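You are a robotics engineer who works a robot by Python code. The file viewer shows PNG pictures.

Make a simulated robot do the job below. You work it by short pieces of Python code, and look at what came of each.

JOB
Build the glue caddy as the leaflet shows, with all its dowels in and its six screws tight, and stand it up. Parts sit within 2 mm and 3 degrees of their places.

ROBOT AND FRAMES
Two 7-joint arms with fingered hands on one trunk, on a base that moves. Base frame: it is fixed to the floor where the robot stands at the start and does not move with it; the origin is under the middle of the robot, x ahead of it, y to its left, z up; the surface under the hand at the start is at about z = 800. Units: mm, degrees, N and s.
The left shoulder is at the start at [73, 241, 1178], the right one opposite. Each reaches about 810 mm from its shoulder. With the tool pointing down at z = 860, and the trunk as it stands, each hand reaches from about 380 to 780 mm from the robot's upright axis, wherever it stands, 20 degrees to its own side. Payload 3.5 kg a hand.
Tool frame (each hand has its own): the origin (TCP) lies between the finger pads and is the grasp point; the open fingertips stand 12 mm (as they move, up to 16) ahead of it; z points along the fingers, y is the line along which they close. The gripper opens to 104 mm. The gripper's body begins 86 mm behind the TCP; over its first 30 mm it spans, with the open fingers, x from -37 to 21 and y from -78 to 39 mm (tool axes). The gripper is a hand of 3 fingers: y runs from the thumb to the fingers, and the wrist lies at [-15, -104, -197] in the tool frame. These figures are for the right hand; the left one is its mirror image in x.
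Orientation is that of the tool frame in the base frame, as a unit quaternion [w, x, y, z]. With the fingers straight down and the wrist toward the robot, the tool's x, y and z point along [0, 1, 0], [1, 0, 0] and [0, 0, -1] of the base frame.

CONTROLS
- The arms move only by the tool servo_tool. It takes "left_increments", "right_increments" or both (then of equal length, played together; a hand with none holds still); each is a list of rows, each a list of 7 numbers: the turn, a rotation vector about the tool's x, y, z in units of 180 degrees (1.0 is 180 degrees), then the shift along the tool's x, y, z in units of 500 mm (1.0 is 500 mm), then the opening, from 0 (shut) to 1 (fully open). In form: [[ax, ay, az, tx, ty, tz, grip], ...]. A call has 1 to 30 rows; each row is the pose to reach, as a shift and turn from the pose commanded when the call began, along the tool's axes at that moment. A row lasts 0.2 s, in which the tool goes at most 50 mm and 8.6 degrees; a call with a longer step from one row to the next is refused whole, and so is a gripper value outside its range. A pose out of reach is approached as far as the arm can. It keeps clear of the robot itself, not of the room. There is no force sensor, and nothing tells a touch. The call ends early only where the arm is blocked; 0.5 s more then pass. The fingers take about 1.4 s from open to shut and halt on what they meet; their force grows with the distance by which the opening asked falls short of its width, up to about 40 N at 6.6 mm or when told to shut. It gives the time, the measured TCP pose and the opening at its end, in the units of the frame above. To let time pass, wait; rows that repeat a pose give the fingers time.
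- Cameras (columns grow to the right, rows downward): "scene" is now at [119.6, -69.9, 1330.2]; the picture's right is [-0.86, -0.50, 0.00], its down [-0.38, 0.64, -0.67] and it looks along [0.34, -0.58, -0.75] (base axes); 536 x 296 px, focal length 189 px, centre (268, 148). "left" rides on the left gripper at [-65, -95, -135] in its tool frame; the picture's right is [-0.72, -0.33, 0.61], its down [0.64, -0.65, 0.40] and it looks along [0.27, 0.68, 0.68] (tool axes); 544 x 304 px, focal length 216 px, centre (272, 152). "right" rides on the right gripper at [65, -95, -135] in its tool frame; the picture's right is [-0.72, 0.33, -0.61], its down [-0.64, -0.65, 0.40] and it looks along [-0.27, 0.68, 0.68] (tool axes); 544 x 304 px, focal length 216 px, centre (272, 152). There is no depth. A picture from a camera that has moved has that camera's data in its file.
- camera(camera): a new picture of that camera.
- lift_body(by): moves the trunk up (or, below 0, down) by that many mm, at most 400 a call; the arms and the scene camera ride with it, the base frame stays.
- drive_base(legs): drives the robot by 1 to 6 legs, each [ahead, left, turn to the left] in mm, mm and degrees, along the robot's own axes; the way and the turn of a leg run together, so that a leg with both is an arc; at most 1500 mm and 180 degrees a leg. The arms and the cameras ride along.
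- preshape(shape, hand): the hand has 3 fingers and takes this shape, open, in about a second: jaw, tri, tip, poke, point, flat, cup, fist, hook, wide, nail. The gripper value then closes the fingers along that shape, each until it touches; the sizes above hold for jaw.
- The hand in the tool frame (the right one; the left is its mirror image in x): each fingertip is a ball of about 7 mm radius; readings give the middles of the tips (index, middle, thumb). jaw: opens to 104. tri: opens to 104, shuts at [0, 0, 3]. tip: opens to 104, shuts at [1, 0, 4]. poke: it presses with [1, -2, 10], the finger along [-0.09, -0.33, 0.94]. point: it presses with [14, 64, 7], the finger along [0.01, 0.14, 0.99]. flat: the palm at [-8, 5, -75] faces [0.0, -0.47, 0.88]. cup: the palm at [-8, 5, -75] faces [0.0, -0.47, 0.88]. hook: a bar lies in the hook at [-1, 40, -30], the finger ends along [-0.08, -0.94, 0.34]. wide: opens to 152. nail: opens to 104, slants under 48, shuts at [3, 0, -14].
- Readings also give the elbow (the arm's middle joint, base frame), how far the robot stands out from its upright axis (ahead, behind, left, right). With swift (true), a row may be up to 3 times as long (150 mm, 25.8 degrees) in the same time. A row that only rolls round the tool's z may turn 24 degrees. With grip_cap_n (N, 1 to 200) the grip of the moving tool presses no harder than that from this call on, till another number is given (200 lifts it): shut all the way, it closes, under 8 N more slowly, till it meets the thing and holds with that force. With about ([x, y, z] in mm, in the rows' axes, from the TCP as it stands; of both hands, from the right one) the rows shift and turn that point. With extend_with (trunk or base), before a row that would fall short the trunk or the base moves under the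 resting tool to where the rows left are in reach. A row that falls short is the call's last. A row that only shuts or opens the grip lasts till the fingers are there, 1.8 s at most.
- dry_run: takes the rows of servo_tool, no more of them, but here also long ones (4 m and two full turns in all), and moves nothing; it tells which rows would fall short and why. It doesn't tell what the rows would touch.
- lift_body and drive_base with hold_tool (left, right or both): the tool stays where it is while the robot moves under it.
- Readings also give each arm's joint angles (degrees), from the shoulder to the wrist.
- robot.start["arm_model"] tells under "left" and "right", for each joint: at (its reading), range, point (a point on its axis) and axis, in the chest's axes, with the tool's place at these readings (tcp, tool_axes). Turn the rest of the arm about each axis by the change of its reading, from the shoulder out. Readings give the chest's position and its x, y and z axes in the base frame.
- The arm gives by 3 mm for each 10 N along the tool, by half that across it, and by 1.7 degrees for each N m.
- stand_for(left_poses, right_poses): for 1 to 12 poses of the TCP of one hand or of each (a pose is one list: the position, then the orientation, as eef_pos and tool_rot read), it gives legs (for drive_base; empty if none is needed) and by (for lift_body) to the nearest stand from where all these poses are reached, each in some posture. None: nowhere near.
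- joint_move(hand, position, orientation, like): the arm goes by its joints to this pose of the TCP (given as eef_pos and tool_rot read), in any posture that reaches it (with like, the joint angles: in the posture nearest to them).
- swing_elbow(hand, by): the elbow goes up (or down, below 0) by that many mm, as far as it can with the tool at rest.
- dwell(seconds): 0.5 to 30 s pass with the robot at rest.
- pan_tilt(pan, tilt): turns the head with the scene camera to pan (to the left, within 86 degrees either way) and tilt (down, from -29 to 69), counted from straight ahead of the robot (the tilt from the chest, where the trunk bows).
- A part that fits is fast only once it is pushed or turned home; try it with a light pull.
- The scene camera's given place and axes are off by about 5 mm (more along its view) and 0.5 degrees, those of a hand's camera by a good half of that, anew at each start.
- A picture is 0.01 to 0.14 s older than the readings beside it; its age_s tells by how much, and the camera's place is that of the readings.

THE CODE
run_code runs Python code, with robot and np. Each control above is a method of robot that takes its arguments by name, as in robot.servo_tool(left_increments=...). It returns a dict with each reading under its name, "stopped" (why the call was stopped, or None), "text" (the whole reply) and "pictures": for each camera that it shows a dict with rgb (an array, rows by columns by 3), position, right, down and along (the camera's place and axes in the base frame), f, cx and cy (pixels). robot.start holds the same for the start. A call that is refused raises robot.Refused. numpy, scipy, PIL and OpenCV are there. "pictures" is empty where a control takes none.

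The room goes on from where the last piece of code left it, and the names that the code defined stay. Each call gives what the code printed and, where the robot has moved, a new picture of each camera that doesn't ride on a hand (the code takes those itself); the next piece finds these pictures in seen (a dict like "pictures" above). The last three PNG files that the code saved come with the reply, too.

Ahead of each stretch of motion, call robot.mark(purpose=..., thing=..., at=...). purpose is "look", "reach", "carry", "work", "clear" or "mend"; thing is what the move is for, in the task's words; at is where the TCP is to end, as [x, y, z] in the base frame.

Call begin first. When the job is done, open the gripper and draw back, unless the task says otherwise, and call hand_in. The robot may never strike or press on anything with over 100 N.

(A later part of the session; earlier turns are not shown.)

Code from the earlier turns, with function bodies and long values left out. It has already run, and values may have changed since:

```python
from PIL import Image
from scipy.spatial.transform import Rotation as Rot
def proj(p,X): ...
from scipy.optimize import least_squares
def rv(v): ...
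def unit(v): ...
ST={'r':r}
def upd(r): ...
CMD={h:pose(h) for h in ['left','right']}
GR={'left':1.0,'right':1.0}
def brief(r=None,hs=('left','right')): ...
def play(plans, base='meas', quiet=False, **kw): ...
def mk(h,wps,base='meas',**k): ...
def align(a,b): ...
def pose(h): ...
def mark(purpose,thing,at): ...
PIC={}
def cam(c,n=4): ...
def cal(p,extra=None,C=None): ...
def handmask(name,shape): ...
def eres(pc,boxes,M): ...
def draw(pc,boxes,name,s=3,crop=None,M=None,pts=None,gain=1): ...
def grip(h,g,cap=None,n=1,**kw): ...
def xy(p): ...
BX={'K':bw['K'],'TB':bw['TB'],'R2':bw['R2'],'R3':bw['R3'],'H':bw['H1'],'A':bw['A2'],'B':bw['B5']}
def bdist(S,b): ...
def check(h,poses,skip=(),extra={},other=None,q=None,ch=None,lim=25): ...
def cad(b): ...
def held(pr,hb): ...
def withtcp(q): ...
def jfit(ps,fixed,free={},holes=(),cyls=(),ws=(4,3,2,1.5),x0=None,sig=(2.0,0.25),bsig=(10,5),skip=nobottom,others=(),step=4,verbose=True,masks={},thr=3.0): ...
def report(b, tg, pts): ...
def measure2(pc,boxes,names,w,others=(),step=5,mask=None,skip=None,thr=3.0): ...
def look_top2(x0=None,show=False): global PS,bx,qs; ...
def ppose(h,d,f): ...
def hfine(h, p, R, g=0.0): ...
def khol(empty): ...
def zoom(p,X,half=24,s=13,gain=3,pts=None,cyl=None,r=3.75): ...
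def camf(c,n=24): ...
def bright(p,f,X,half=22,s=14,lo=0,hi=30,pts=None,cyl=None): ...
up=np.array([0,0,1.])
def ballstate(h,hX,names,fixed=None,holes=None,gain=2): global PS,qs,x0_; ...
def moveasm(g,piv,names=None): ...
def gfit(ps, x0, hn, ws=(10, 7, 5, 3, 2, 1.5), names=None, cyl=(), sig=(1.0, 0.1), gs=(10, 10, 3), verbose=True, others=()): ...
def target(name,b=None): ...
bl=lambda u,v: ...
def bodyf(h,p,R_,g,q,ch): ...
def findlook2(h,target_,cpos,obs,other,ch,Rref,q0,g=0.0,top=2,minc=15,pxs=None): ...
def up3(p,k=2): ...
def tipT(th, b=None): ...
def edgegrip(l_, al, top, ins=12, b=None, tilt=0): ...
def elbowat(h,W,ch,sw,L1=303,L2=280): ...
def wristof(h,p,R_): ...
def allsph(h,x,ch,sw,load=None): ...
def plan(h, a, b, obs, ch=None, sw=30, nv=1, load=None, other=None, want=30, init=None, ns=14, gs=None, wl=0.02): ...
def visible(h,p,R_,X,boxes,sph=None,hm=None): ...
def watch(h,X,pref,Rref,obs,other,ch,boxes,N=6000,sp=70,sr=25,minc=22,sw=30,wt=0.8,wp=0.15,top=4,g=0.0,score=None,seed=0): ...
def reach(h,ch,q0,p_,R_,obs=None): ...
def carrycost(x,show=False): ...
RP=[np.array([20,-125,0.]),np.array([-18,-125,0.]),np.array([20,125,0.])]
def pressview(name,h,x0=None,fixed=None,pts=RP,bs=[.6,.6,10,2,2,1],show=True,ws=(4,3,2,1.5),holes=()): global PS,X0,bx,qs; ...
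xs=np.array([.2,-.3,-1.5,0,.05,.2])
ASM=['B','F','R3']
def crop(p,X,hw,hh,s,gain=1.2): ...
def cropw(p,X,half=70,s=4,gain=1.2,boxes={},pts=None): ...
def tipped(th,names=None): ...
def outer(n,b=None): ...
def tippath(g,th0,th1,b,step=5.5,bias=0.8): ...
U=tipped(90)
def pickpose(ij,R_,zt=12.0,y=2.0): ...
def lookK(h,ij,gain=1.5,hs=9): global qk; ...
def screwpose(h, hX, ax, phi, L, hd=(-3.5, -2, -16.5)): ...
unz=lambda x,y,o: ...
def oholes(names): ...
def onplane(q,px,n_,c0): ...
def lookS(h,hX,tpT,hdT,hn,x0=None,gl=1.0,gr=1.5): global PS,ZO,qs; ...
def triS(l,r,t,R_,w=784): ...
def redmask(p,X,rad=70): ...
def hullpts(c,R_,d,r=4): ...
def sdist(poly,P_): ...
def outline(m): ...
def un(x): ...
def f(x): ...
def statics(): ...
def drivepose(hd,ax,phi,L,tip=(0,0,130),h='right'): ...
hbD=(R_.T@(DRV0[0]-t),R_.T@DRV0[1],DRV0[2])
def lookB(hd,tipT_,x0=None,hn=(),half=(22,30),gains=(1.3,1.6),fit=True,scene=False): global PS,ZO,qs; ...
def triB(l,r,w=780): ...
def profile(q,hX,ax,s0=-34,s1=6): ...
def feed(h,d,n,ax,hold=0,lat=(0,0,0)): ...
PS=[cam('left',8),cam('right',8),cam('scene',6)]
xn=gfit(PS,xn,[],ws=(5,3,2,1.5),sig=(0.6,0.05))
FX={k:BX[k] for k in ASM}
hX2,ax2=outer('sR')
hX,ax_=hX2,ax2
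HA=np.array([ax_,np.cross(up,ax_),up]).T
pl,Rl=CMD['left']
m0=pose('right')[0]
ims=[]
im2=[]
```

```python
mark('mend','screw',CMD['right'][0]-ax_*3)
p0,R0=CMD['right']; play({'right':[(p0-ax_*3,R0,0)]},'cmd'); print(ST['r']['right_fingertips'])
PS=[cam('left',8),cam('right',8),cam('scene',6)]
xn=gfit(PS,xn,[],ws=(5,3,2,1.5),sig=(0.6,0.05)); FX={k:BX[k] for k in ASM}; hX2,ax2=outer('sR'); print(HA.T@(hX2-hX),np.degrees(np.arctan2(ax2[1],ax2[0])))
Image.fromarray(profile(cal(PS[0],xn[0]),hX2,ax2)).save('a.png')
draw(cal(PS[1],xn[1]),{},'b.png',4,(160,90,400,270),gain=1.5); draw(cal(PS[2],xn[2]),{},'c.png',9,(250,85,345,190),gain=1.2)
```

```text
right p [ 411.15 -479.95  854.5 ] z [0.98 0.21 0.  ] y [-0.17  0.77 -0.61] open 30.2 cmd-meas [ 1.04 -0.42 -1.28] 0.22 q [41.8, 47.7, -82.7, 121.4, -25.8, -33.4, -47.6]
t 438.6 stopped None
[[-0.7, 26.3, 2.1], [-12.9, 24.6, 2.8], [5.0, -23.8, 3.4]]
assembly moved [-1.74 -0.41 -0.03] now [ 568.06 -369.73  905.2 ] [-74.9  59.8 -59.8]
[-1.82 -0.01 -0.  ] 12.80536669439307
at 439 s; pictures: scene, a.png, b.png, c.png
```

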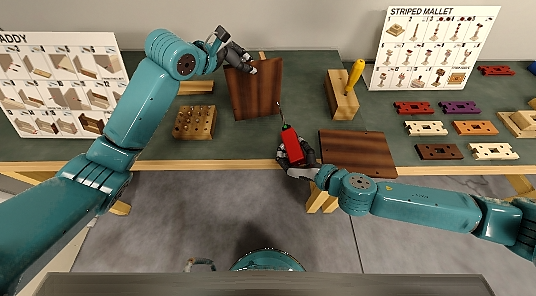

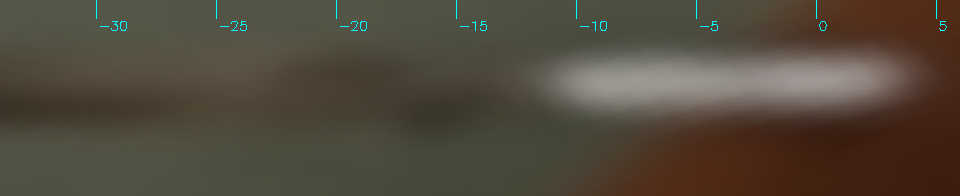

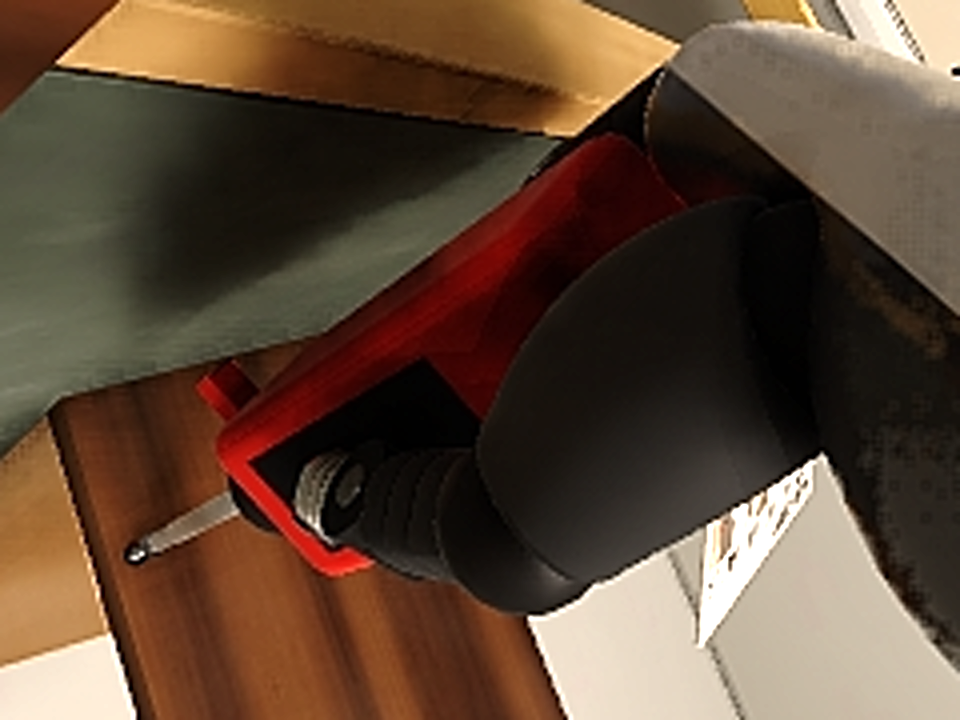

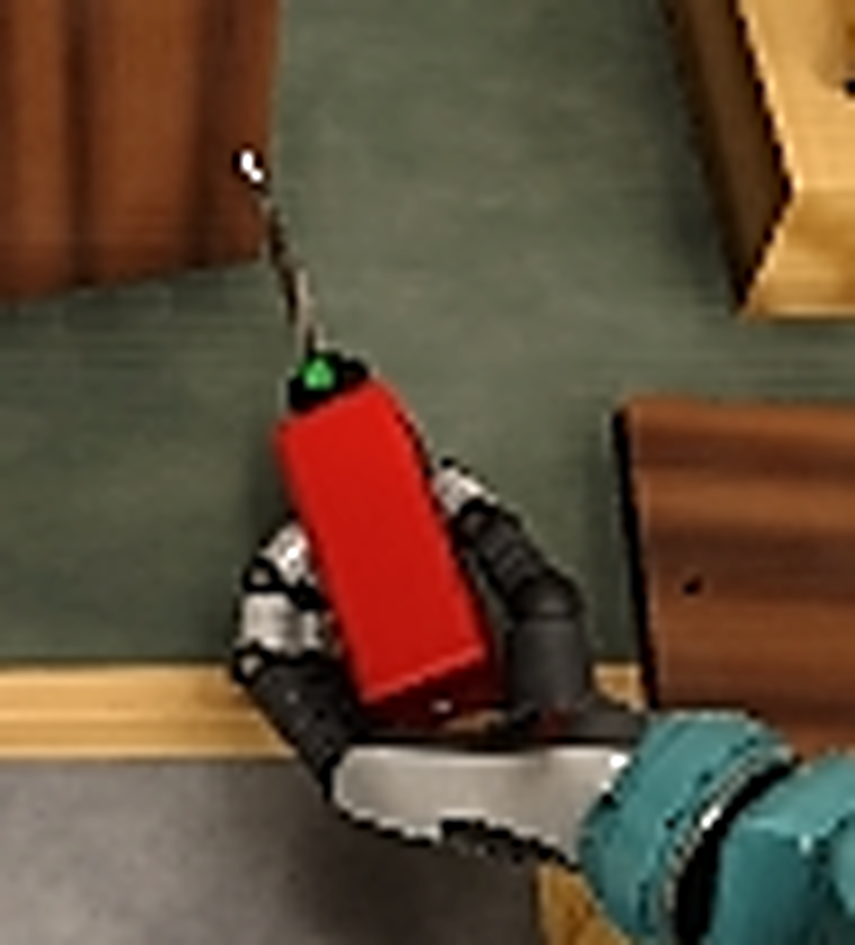

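```python
hX,ax_=hX2,ax2; HA=np.array([ax_,np.cross(up,ax_),up]).T
q3=[withtcp(cal(p,x)) for p,x in zip(PS,xn)]; t,R_=q3[1]['tcp']
def drvfit(qs_,b0,tipW=None,ws=(5,3,2),L=164.5,show=True):
    # body of the driver from its red outline; tipW: known place of the bit's tip
    def un(x): return (b0[0]+x[:3],rv(x[3:])@b0[1],b0[2])
    D=[]
    for q in qs_:
        m=redmask(q,b0[0],rad=110); o=outline(m); im=q['rgb'].astype(float); cen=proj(q,b0[0]); keep=[]
        for p_ in o:   # keep outline points whose outside is not a dark finger
            nb=im[max(0,int(p_[1])-2):int(p_[1])+3,max(0,int(p_[0])-2):int(p_[0])+3][~m[max(0,int(p_[1])-2):int(p_[1])+3,max(0,int(p_[0])-2):int(p_[0])+3]]
            keep.append(len(nb)>0)
        D.append(o[np.array(keep)])
    x=np.zeros(6)
    for w in ws:
        H_=hullpts(*un(x),r=3.5); K=[o[sdist(proj(q,H_),o)>-w] for q,o in zip(qs_,D)]
        def f(x):
            b=un(x); H_=hullpts(*b,r=3.5); e=np.concatenate([sdist(proj(q,H_),o)+0.5 for q,o in zip(qs_,K)]); e=np.where(e<0,np.sign(e)*np.sqrt(np.log1p((e/0.5)**2))*0.5,np.sign(e)*np.sqrt(np.log1p((e/1.0)**2))*1.0)
            return np.r_[e/0.7,x/[8,8,8,8,8,8],((b[0]-b[1][:,2]*L-tipW)/0.4 if tipW is not None else [])]
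        x=least_squares(f,x,jac=lambda x:(lambda f0:np.array([(f(x+np.eye(6)[k]*.05)-f0)/.05 for k in range(6)]).T)(f(x)),max_nfev=15).x
    return un(x)
b0=held((t,R_),hbD); b0=(b0[0],R_@rv([0,0,12])@R_.T@b0[1],b0[2])
bDr=drvfit([q3[1],q3[2]],b0,tipW=hX-ax_*15.5)
print('axis',(HA.T@-bDr[1][:,2]).round(3),'centre',HA.T@(bDr[0]-hX),'in hand',R_.T@(bDr[0]-t),np.degrees(Rot.from_matrix(R_.T@bDr[1]@hbD[1].T).as_rotvec()))
draw(q3[1],{'d':bDr},'b.png',4,(160,90,400,270),gain=1.5); draw(q3[2],{'d':bDr},'c.png',9,(250,85,345,190),gain=1.2)
```

```text
axis [1.   0.   0.02] centre [-180.     -0.54   -3.85] in hand [ -1.15   1.32 -11.55] [-0.09 -1.32  5.52]
at 439 s; pictures: b.png, c.png
```

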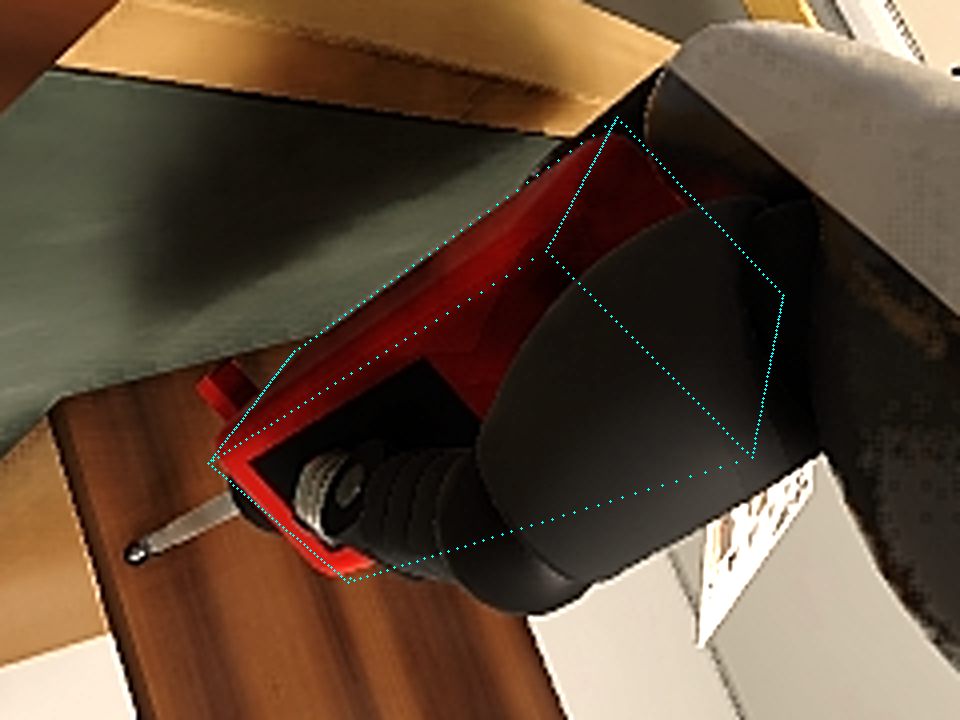

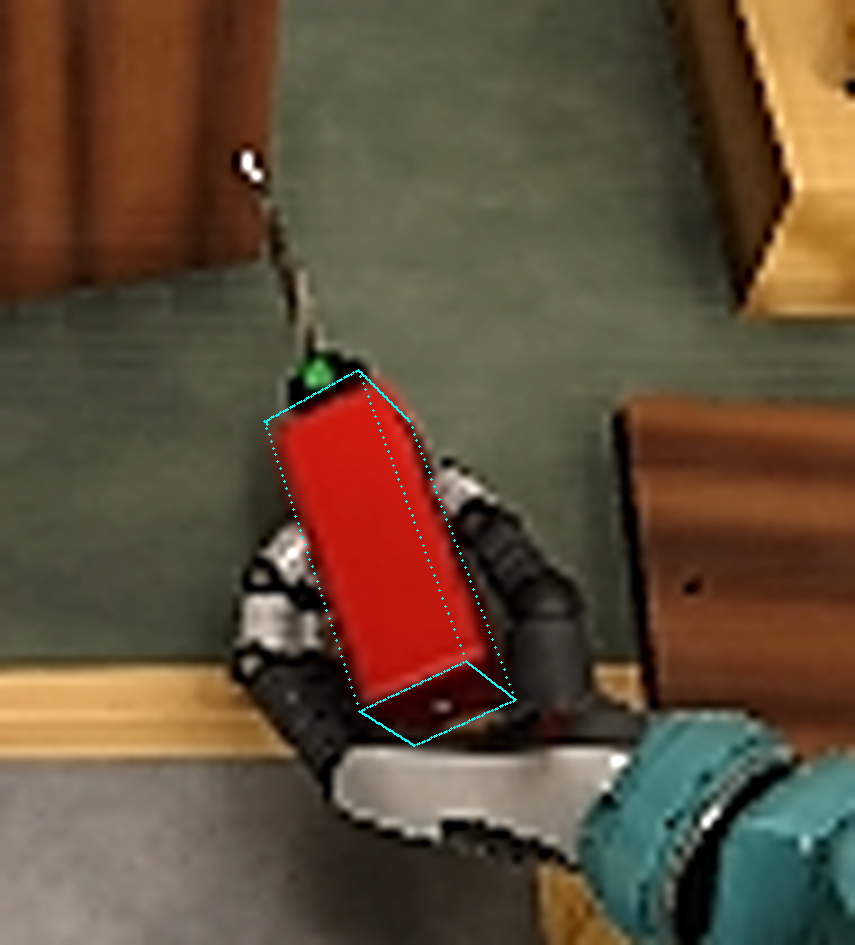

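```python
def roll(h='right'):
    f=np.array(ST['r'][h+'_fingertips']); return float(np.degrees((f[2,0]-f[:2,0].mean())/(f[:2,1].mean()-f[2,1])))
def step(d,h='right',n=1,lat=0):
    p0,R0=CMD[h]; play({h:[(p0+(ax_*d+lat)*(k+1)/n,R0,GR[h]) for k in range(n)]},'cmd',quiet=True)
    adv=HA.T@(pose(h)[0]-m0); df=HA.T@(CMD[h][0]-pose(h)[0]); tw=np.degrees(Rot.from_matrix(CMD[h][1].T@pose(h)[1]).as_rotvec())
    print('t',ST['r']['t'],'adv',adv.round(1),'defl',df.round(1),'twist',tw.round(2),'roll',round(roll()),ST['r'][h+'_fingertips']); return adv[0],df[0]
mark('work','screw',CMD['right'][0]+ax_*22)
m0=pose('right')[0]; ims=[]
for d in (3,1.5,1.0,1.0):
    a,df=step(d); ims.append(profile(cal(cam('left',1),xn[0]),hX,ax_))
    if abs(roll())>26: break
if abs(roll())>26 or a<3: step(-max(0,df-2))
Image.fromarray(np.vstack(ims)).save('a.png')
```

```text
t 439.1 adv [-0.4  1.3 -0.8] defl [ 4.3 -1.9 -0.5] twist [0.11 0.09 0.18] roll 5 [[0.7, 25.7, 2.9], [-13.1, 24.1, 3.5], [-2.0, -23.2, 2.7]]
t 439.9 adv [ 0.1  1.4 -0.9] defl [ 5.3 -2.1 -0.4] twist [-0.19 -0.01  0.32] roll -4 [[1.3, 25.2, 3.3], [-11.8, 25.6, 2.7], [-8.4, -23.8, 2.6]]
t 440.6 adv [ 1.2 -1.2 -1.9] defl [5.2 0.6 0.6] twist [-0.23  0.13 -0.05] roll -6 [[0.1, 23.9, 3.4], [-11.8, 26.7, 3.1], [-10.7, -24.4, 1.6]]
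t 441.2 adv [ 2.5 -0.3 -2.1] defl [ 4.9 -0.3  0.8] twist [-0.02  0.01 -0.18] roll 0 [[-0.3, 24.4, 3.2], [-12.2, 25.7, 2.4], [-6.1, -25.1, 1.7]]
t 441.7 adv [ 2.2 -0.6 -2. ] defl [ 2.3 -0.1  0.7] twist [ 0.14  0.07 -0.18] roll 2 [[-0.3, 24.4, 3.2], [-13.0, 24.5, 3.0], [-4.9, -25.2, 1.2]]
at 442 s; pictures: scene, a.png
```

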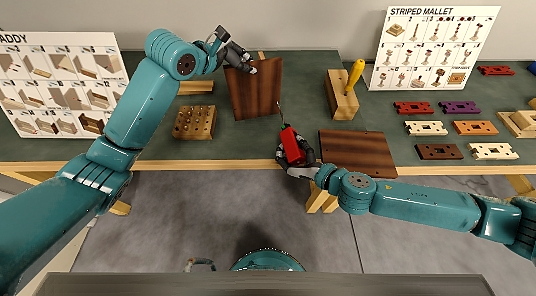

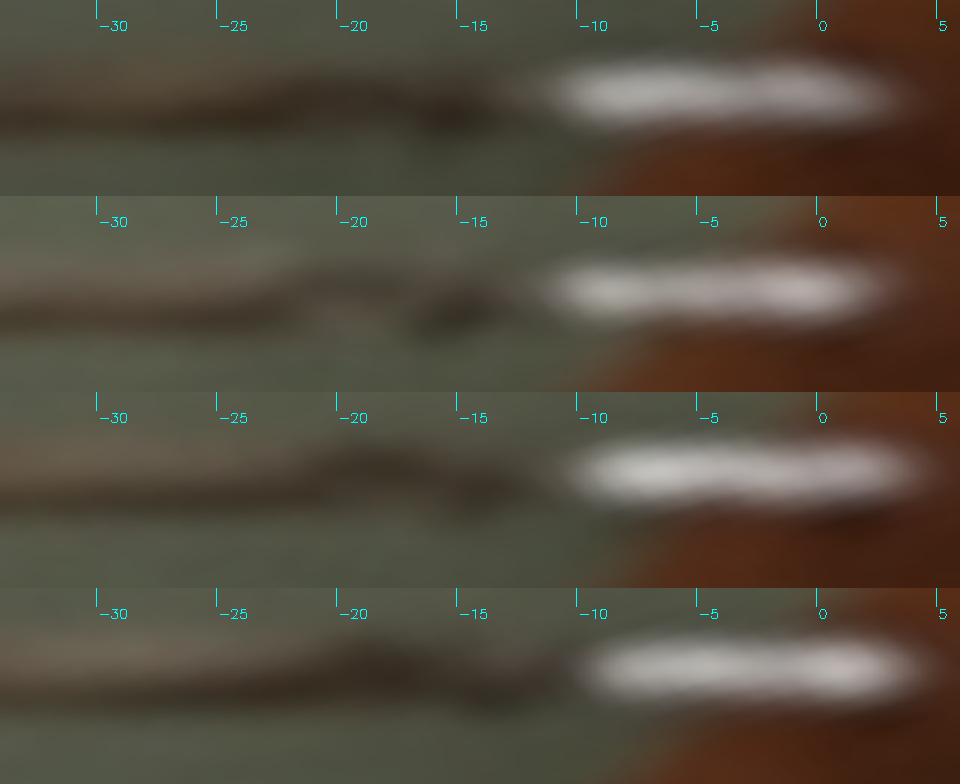

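```python
cur={k:BX[k] for k in ASM}
for k in ASM: BX[k]=U[k]
moveasm([1,1,3.5],np.array([556,-329,0.]))
x55=gfit([PIC['l55'],PIC['r55'],PIC['s55']],[np.zeros(6),np.zeros(6),xs],[],ws=(10,7,5,3,2,1.5))
for key,xx in ((['r55'],[x55[1]]),(['r58'],[x55[1]]),(['l55','r55','s55'],x55)):
    q_,b_=jfit([PIC[k] for k in key],{'B':BX['B'],'F':BX['F']},{'R3':BX['R3']},ws=(3,2,1.5),x0=xx,sig=(1,0.1),bsig={'R3':[1,1,1,3,.5,.5]},verbose=True); report(b_['R3'],target('R3'),RP)
q_=cal(PIC['r55'],x55[1]); O_,A_=cad(BX['B'])
im=draw(q_,{k:BX[k] for k in ASM},None,10,(150,100,250,180),gain=1.6); im2=draw(q_,{},None,10,(90,180,170,260),gain=1.6)
Image.fromarray(np.hstack([im,im2])).save('a.png')
for k in ASM: BX[k]=cur[k]
```

```text
assembly moved [-1.63  0.49  0.3 ] now [ 565.9 -371.   905.2] [-74.6  60.2 -60.2]
right [ 0.32  0.07 -1.31  0.02 -0.   -0.02] [(176, 0.03), 0, 0]
R3 sd [0.87 0.82 0.76 0.3  0.22 0.34]
offsets [[0.27, 0.01, -0.04], [0.27, 0.01, -0.02], [0.37, -0.18, -0.04]] tilt [ 0.04  0.02 -0.  ]
right [ 0.15 -0.07 -1.45  0.01  0.03 -0.03] [(173, 0.05), 0, 0]
R3 sd [0.87 0.82 0.76 0.3  0.22 0.34]
offsets [[0.18, 0.01, -0.06], [0.18, 0.07, -0.01], [0.51, -0.25, -0.06]] tilt [ 0.06  0.08 -0.09]
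left [ 0.06 -0.96  1.31  0.11 -0.06 -0.02] [(83, 0.18), 0, 0]
right [ 0.29  0.09 -1.3   0.02 -0.   -0.02] [(175, 0.03), 0, 0]
scene [ 0.1   0.25  0.35  0.04 -0.05 -0.03] [(60, 0.17), 0, 0]
R3 sd [0.84 0.71 0.71 0.29 0.2  0.29]
offsets [[0.26, -0.03, -0.11], [0.26, -0.05, -0.11], [0.22, -0.72, -0.11]] tilt [ 0.16 -0.01  0.03]
at 442 s; pictures: a.png
```

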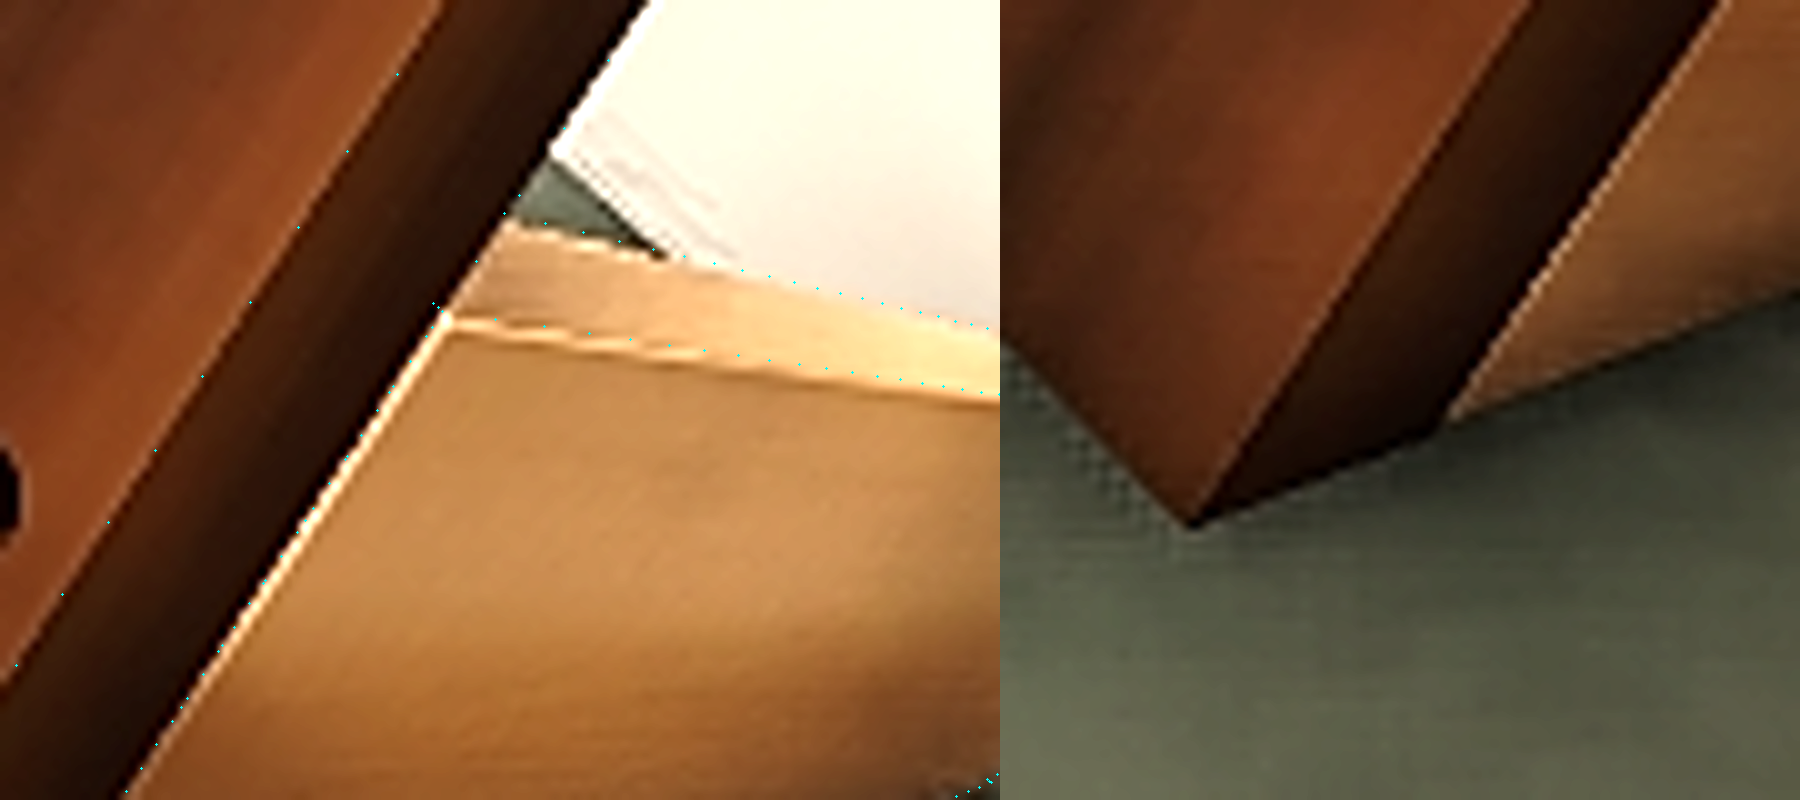

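```python
pl,Rl=CMD['left']; play({'left':[(pl-up*3-ax_*1.5,Rl,0)]},'cmd'); print(ST['r']['left_fingertips'])
ims=[]
for d in (4,2,1.5,1.0,0.5):
    a,df=step(d,lat=HA@[0,0,0.2]); ims.append(profile(cal(cam('left',1),xn[0]),hX,ax_))
    if abs(roll())>26: break
step(-max(0,df-2.5)); brief(ST['r'],('left',))
Image.fromarray(np.vstack(ims)).save('a.png')
```

```text
left p [ 565.11 -365.43  994.4 ] z [ 0.17 -0.71 -0.68] y [0.97 0.23 0.01] open 7.7 cmd-meas [-2.7  -1.24 -9.2 ] 1.21 q [49.6, 18.6, -33.1, 100.5, 31.0, -66.1, 71.2]
t 442.5 stopped None
[[-7.1, 11.6, 3.5], [9.0, 11.9, 3.8], [-1.6, -13.7, 3.2]]
t 443.3 adv [ 2.9 -0.1 -2.2] defl [ 5.5 -0.6  1.1] twist [ 0.02  0.12 -0.08] roll -4 [[9.0, 24.4, 4.1], [-10.2, 26.4, 2.9], [-3.9, -25.2, 2.3]]
t 444.1 adv [ 5.7 -0.3 -1.1] defl [ 4.8 -0.3  0.2] twist [-0.1  -0.01 -0.11] roll 1 [[7.2, 24.1, 3.0], [-12.2, 26.0, 3.4], [-1.8, -24.8, 3.3]]
t 444.7 adv [ 6.2 -0.1 -0.7] defl [ 5.8 -0.6  0. ] twist [-0.02  0.01 -0.18] roll 1 [[10.8, 23.7, 4.7], [-10.4, 26.0, 2.3], [1.2, -25.7, 3.7]]
t 445.6 adv [ 6.9 -0.5 -1.1] defl [ 6.1 -0.2  0.6] twist [ 0.    0.2  -0.12] roll 2 [[9.6, 24.0, 4.5], [-11.1, 26.0, 2.2], [0.7, -24.7, 3.4]]
t 446.2 adv [ 7.1 -0.6 -0.8] defl [ 6.4 -0.   0.5] twist [-0.1  -0.01 -0.11] roll -1 [[9.1, 24.6, 4.2], [-12.0, 27.4, 2.8], [-2.1, -24.5, 1.6]]
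t 446.7 adv [ 6.3 -0.5 -0.3] defl [ 3.3 -0.1  0. ] twist [-0.02  0.01 -0.18] roll 4 [[4.9, 25.4, 3.7], [-11.8, 25.8, 3.8], [0.2, -24.8, 3.1]]
left p [ 565.31 -365.14  994.4 ] z [ 0.18 -0.71 -0.68] y [0.97 0.23 0.02] open 7.7 cmd-meas [-2.91 -1.54 -9.2 ] 1.31 q [49.6, 18.5, -33.1, 100.6, 30.8, -66.1, 71.3]
t 446.7 stopped None
at 447 s; pictures: scene, a.png
```

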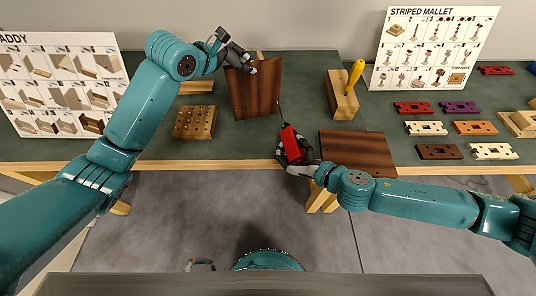

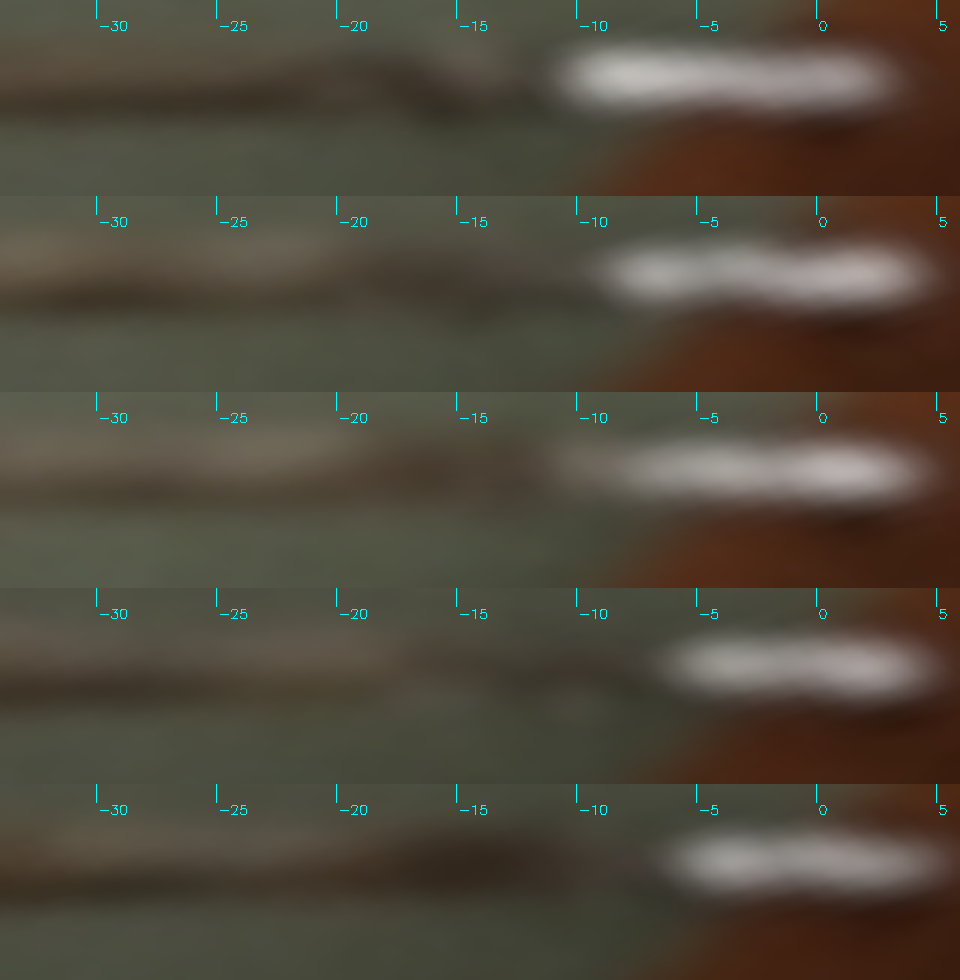

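```python
ims=[]
a,df=step(5,n=2); 
for i in range(6):
    a,df=step(float(np.clip(8.0-df+0.8,0.3,3)),n=3); ims.append(profile(cal(cam('left',1),xn[0]),hX,ax_,s0=-26,s1=14)[30:166])
    if abs(roll())>24: break
step(-max(0,df-2.5)); brief(ST['r'],('left',))
Image.fromarray(np.vstack([profile(cal(cam('left',4),xn[0]),hX,ax_,s0=-26,s1=14)]+ims)).save('a.png')
```

```text
t 447.4 adv [ 7.9 -0.6  0.1] defl [ 6.7 -0.  -0.4] twist [-0.04  0.09 -0.22] roll 8 [[4.3, 25.2, 3.6], [-12.0, 24.1, 3.2], [3.0, -24.7, 3.4]]
t 448.1 adv [ 9.1 -1.2 -0.5] defl [7.6 0.6 0.2] twist [-0.02  0.01 -0.18] roll 5 [[5.6, 25.2, 4.9], [-12.4, 25.7, 2.8], [0.8, -24.4, 3.6]]
t 448.9 adv [10.9  0.1  0.3] defl [ 7.  -0.7 -0.6] twist [ 0.    0.2  -0.12] roll 0 [[5.6, 25.2, 4.9], [-10.4, 25.9, 3.5], [-2.6, -25.4, 1.5]]
t 449.9 adv [13.9  0.7 -0.4] defl [ 5.9 -1.4  0.1] twist [-0.15  0.15 -0.12] roll 0 [[5.6, 25.2, 4.9], [-10.4, 25.9, 3.5], [-2.1, -25.3, 2.2]]
t 450.9 adv [13.9 -1.  -1.3] defl [8.7 0.3 1. ] twist [-0.15  0.15 -0.12] roll -1 [[10.5, 23.6, 4.2], [-10.9, 26.9, 2.7], [-1.1, -25.1, 2.9]]
t 452.2 adv [16.4 -0.1 -1.4] defl [ 6.5 -0.5  1.1] twist [ 0.08  0.22 -0.19] roll 12 [[1.8, 25.1, 2.9], [-12.1, 23.1, 3.1], [5.3, -25.0, 2.1]]
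t 453.4 adv [18.1 -0.1 -0.9] defl [ 7.1 -0.5  0.6] twist [-0.09 -0.02 -0.26] roll -3 [[11.3, 22.8, 3.1], [-10.7, 27.0, 3.2], [-2.4, -25.1, 2.0]]
t 454.3 adv [18.6 -0.2  0.7] defl [ 2.  -0.5 -1. ] twist [ 0.19  0.16 -0.29] roll 14 [[4.2, 25.3, 2.5], [-11.9, 21.9, 1.8], [8.1, -24.8, 2.5]]
left p [ 564.9  -365.19  994.3 ] z [ 0.18 -0.72 -0.68] y [0.97 0.23 0.01] open 7.0 cmd-meas [-2.5  -1.48 -9.1 ] 1.33 q [49.5, 18.5, -33.1, 100.7, 30.7, -66.4, 71.6]
t 454.3 stopped None
at 454 s; pictures: scene, a.png
```

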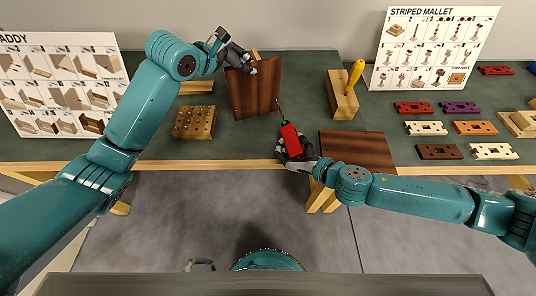

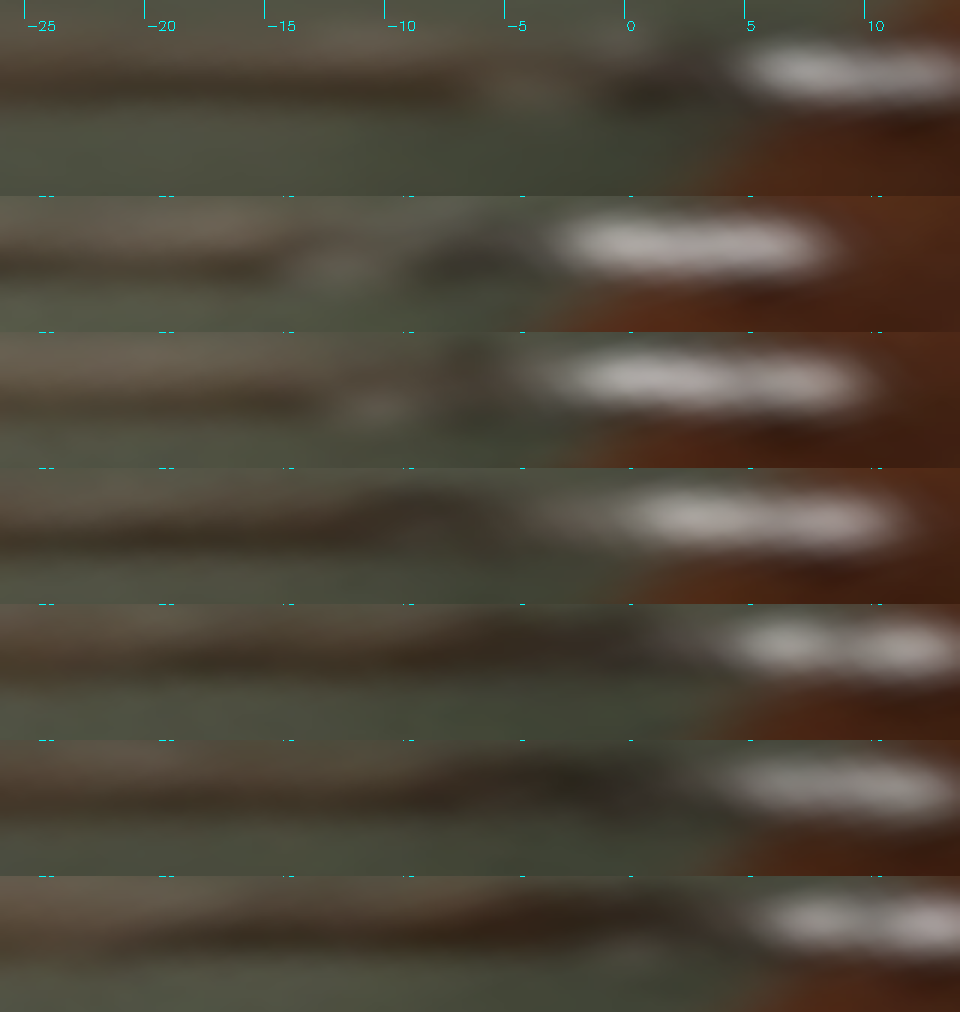

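```python
PS=[cam('left',8),cam('right',8),cam('scene',6)]
moveasm([2,0,7],np.array([565,-350,0.]))
xn=gfit(PS,xn,[],ws=(8,5,3,2,1.5),sig=(0.8,0.08)); FX={k:BX[k] for k in ASM}; hX2,ax2=outer('sR'); print(HA.T@(hX2-hX),np.degrees(np.arctan2(ax2[1],ax2[0])),np.round(xn,2))
Image.fromarray(profile(cal(PS[0],xn[0]),hX2,ax2)).save('a.png')
Image.fromarray(np.vstack([draw(cal(p,x),FX,None,2,gain=1.2) for p,x in zip(PS[:2],xn)])).save('b.png'); draw(cal(PS[2],xn[2]),FX,'c.png',6,(200,30,350,190))
```

```text
assembly moved [-7.55 -1.86 -0.76] now [ 564.9  -371.07  905.2 ] [-77.3  55.1 -55.1]
[ 4.39 -1.16 -0.  ] 19.045666379843773 [[ 0.78 -0.44  0.42 -0.11 -0.07  0.  ]
 [-0.73 -0.22 -1.02  0.    0.06  0.16]
 [ 0.96 -0.05 -1.42 -0.02  0.12  0.22]]
at 454 s; pictures: a.png, b.png, c.png
```

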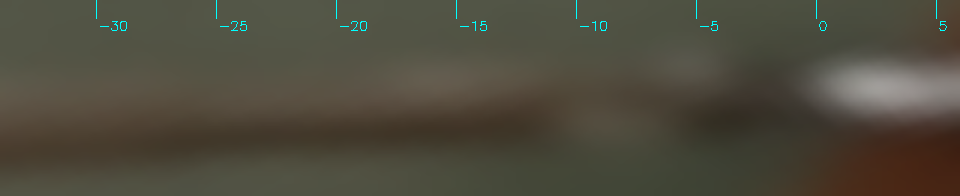

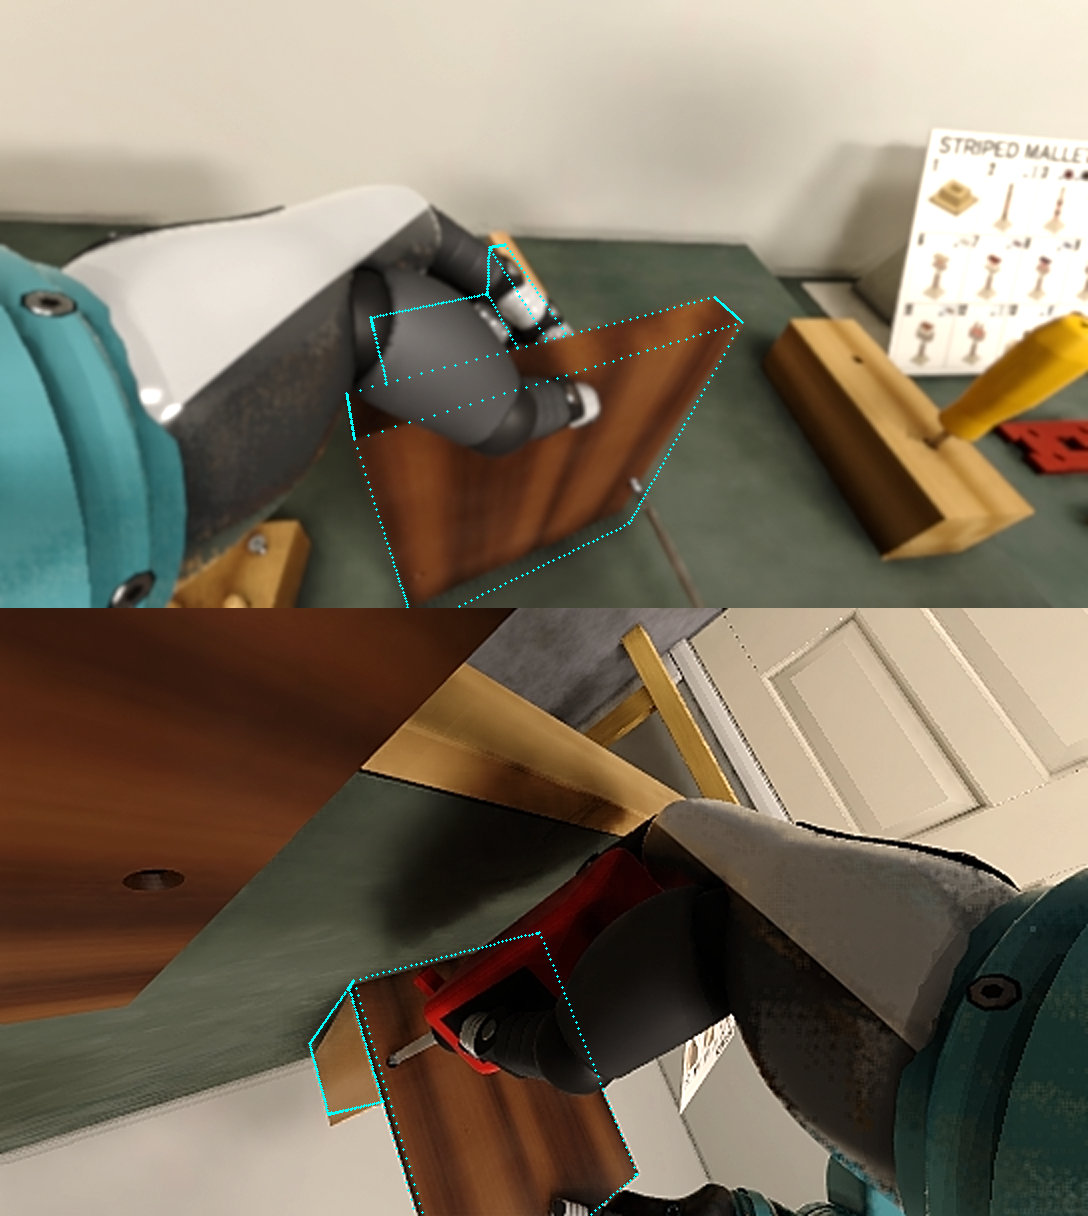

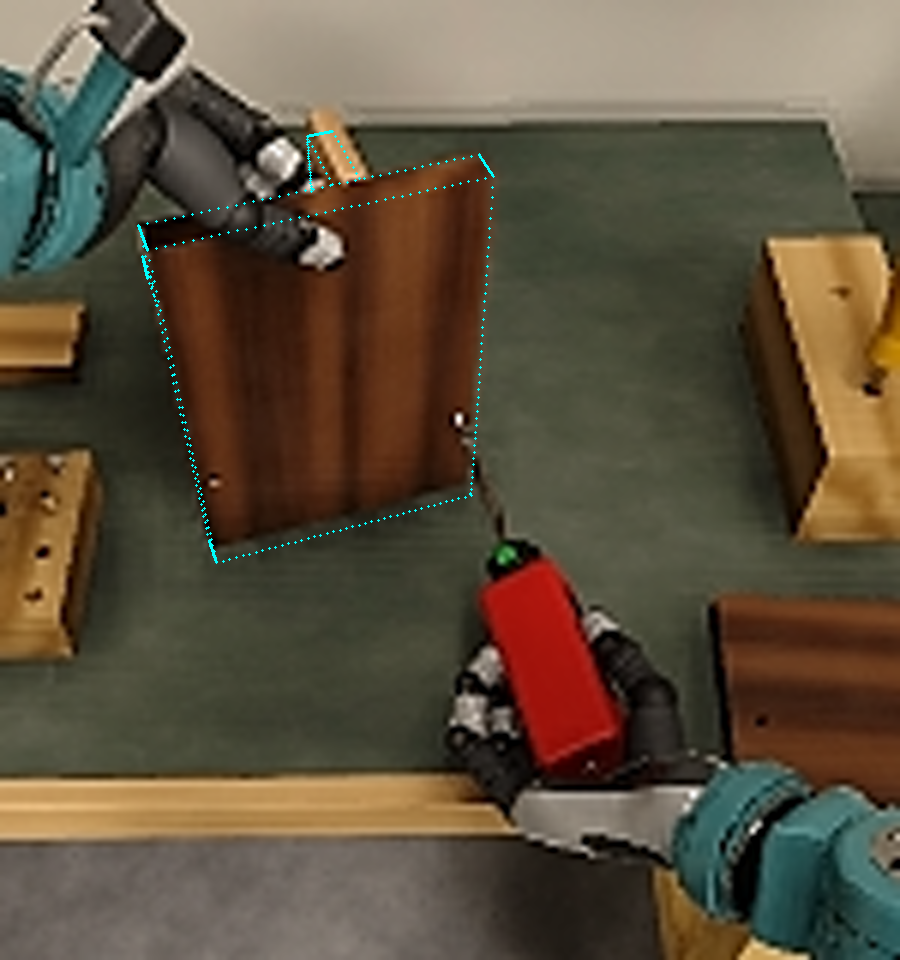

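```python
def gfit6(ps,x0,ws=(8,5,3,2,1.5),names=None,sig=(0.8,0.08),gs=(10,10,10,5,5,5),others=(),verbose=True,skip=None):
    # full pose of the whole assembly
    names=names or ASM; tot=np.zeros(6)
    for w in ws:
        piv=BX[names[0]][0].copy(); bx={k:BX[k] for k in names}; sc=max(w/5,0.35)
        D=[measure2(cal(p,x),bx,names,min(w,4) if p['name']=='scene' else w,others,step=4,skip=skip,mask=handmask(p['name'],p['rgb'].shape)) for p,x in zip(ps,x0)]
        rob=lambda e,s,k:np.sign(e)*np.sqrt(np.log1p((e/s)**2))*s/k
        mvb=lambda y:{k:(piv+rv(y[3:6])@(b[0]-piv)+y[:3],rv(y[3:6])@b[1],b[2]) for k,b in bx.items()}
        def f(y):
            b2=mvb(y); o=[y[:6]/gs]
            for i,(p,M) in enumerate(zip(ps,D)): o+=[rob(eres(cal(p,x0[i]+y[6+6*i:12+6*i]*(w<=3)),b2,M),sc,0.6),y[6+6*i:12+6*i]/np.repeat(sig,3)]
            return np.concatenate(o)
        s=least_squares(f,np.zeros(6+6*len(ps)),max_nfev=10); BX.update(mvb(s.x)); tot+=s.x[:6]
    if verbose: print('assembly moved',tot.round(2))
    return [x+s.x[6+6*i:12+6*i] for i,x in enumerate(x0)]
O_,A_=cad(BX['B']); piv=O_+A_@[0,198,-9]; dR=rv(A_[:,0]*-3.5)
for k in ASM: b=BX[k]; BX[k]=(piv+dR@(b[0]-piv),dR@b[1],b[2])
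xn=gfit6(PS,xn); O_,A_=cad(BX['B']); print(O_,A_.round(3),'pitch',np.degrees(np.arcsin(A_[2,2])),'heading',np.degrees(np.arctan2(A_[1,2],A_[0,2])))
hX2,ax2=outer('sR'); print(hX2)
Image.fromarray(profile(cal(PS[0],xn[0]),hX2,ax2)).save('a.png'); FX={k:BX[k] for k in ASM}
Image.fromarray(np.vstack([draw(cal(p,x),FX,None,2,gain=1.2) for p,x in zip(PS[:2],xn)])).save('b.png')
```

```text
assembly moved [-1.2   0.51  0.61 -0.11  0.5  -0.23]
[ 582.72 -363.94  801.59] [[-0.32 -0.05  0.94]
 [ 0.95 -0.02  0.32]
 [ 0.    1.    0.05]] pitch 2.9884973450705505 heading 18.814376316650375
[ 585.76 -437.97  858.5 ]
at 454 s; pictures: a.png, b.png
```

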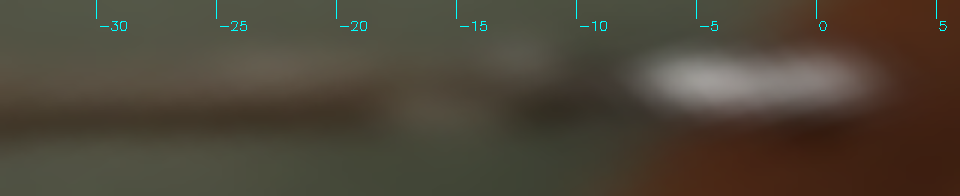

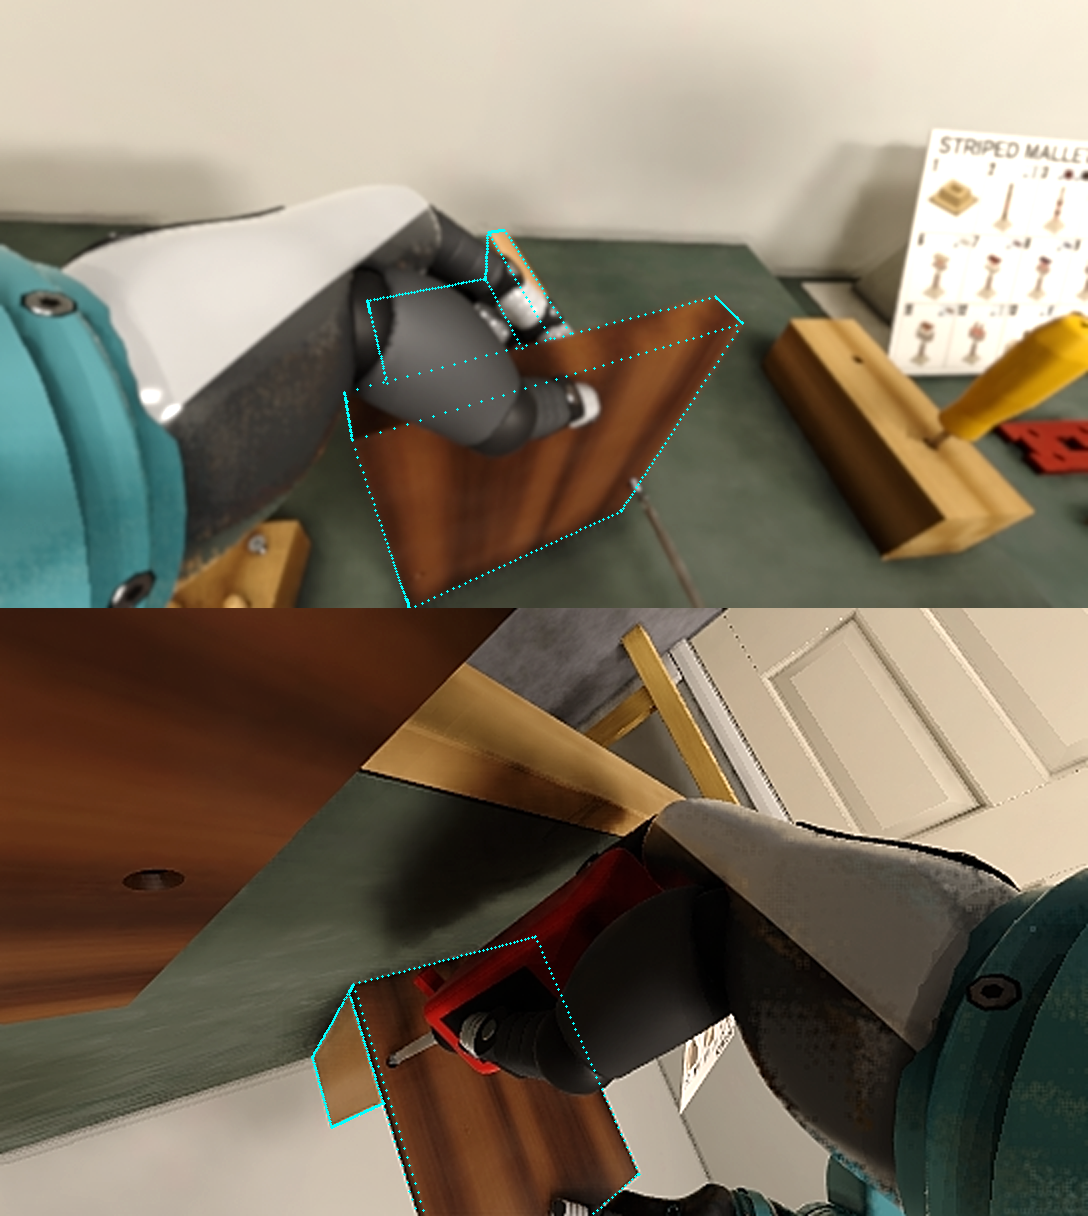

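```python
mark('mend','caddy',CMD['left'][0])
pr,Rr_=CMD['right']; pl,Rl=CMD['left']; ml=pose('left')[0]; hd_=unit(A_[:,2]*[1,1,0])
play({'right':[(pr-ax_*d,Rr_,0) for d in (5,11,15)]},'cmd',quiet=True)
Rl2=rv(A_[:,0]*2.5)@Rl
play({'left':[(ml*0.5+pl*0.5+hd_*1,Rl,0),(ml+hd_*4,rv(A_[:,0]*1)@Rl,0),(ml+hd_*8,rv(A_[:,0]*2)@Rl,0),(ml+hd_*10.3,Rl2,0)]},'cmd',quiet=True)
grip('left',0.45)
piv=O_+A_@[0,0,-18]; dR=align(A_[:,1],up)
for k in ASM: b=BX[k]; BX[k]=(piv*[1,1,0]+[0,0,800.2]+dR@(b[0]-piv),dR@b[1],b[2])
PS=[cam('left',6),cam('right',6),cam('scene',4)]
xn=gfit(PS,xn,[],ws=(8,5,3,2,1.5),sig=(0.8,0.08)); FX={k:BX[k] for k in ASM}; hX,ax_=outer('sR'); HA=np.array([ax_,np.cross(up,ax_),up]).T; print(hX,np.degrees(np.arctan2(ax_[1],ax_[0])))
Image.fromarray(np.vstack([draw(cal(p,x),FX,None,2,gain=1.2) for p,x in zip(PS[:2],xn)])).save('b.png')
gDp=edgegrip(-52,0,'fingers',ins=66); g1=edgegrip(-30,-18,'fingers',ins=16); g2=edgegrip(-50,-2,'fingers',ins=35)
PL=mk('left',[(*g1,0.5),(*g2,0.5),(*gDp,0.45)],'cmd',v=25); qq=check('left',PL,skip=ASM,lim=60)
print([round(bdist(hfine('left',*x)[[6,13,19]+list(range(20,33))],BX['B']).min()) for x in PL])
```

```text
left p [ 575.67 -360.6   994.2 ] z [ 0.13 -0.72 -0.68] y [ 0.98  0.21 -0.04] open 46.7 cmd-meas [-1.02 -1.26  0.1 ] 0.07 q [52.2, 18.1, -32.3, 96.1, 35.6, -67.3, 69.2]
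t 458.9 stopped None
tips [[-5.7, 30.0, 3.5], [11.0, 30.8, 4.2], [0.8, -31.3, 3.3]]
assembly moved [ 5.93  3.59 -1.74] now [ 580.16 -363.24  905.2 ] [-76.5  56.5 -56.5]
[ 592.4  -433.75  858.2 ] 17.07178680428261
left rows 9 ikerr 0.0 jmargin 16 q [ 77.  -7. -57.  56.  17. -90.  65.] elbow [ 306. -226. 1089.] {}
[23, 30, 35, 38, 38, 33, 26, 12, 6]
at 459 s; pictures: scene, b.png
```

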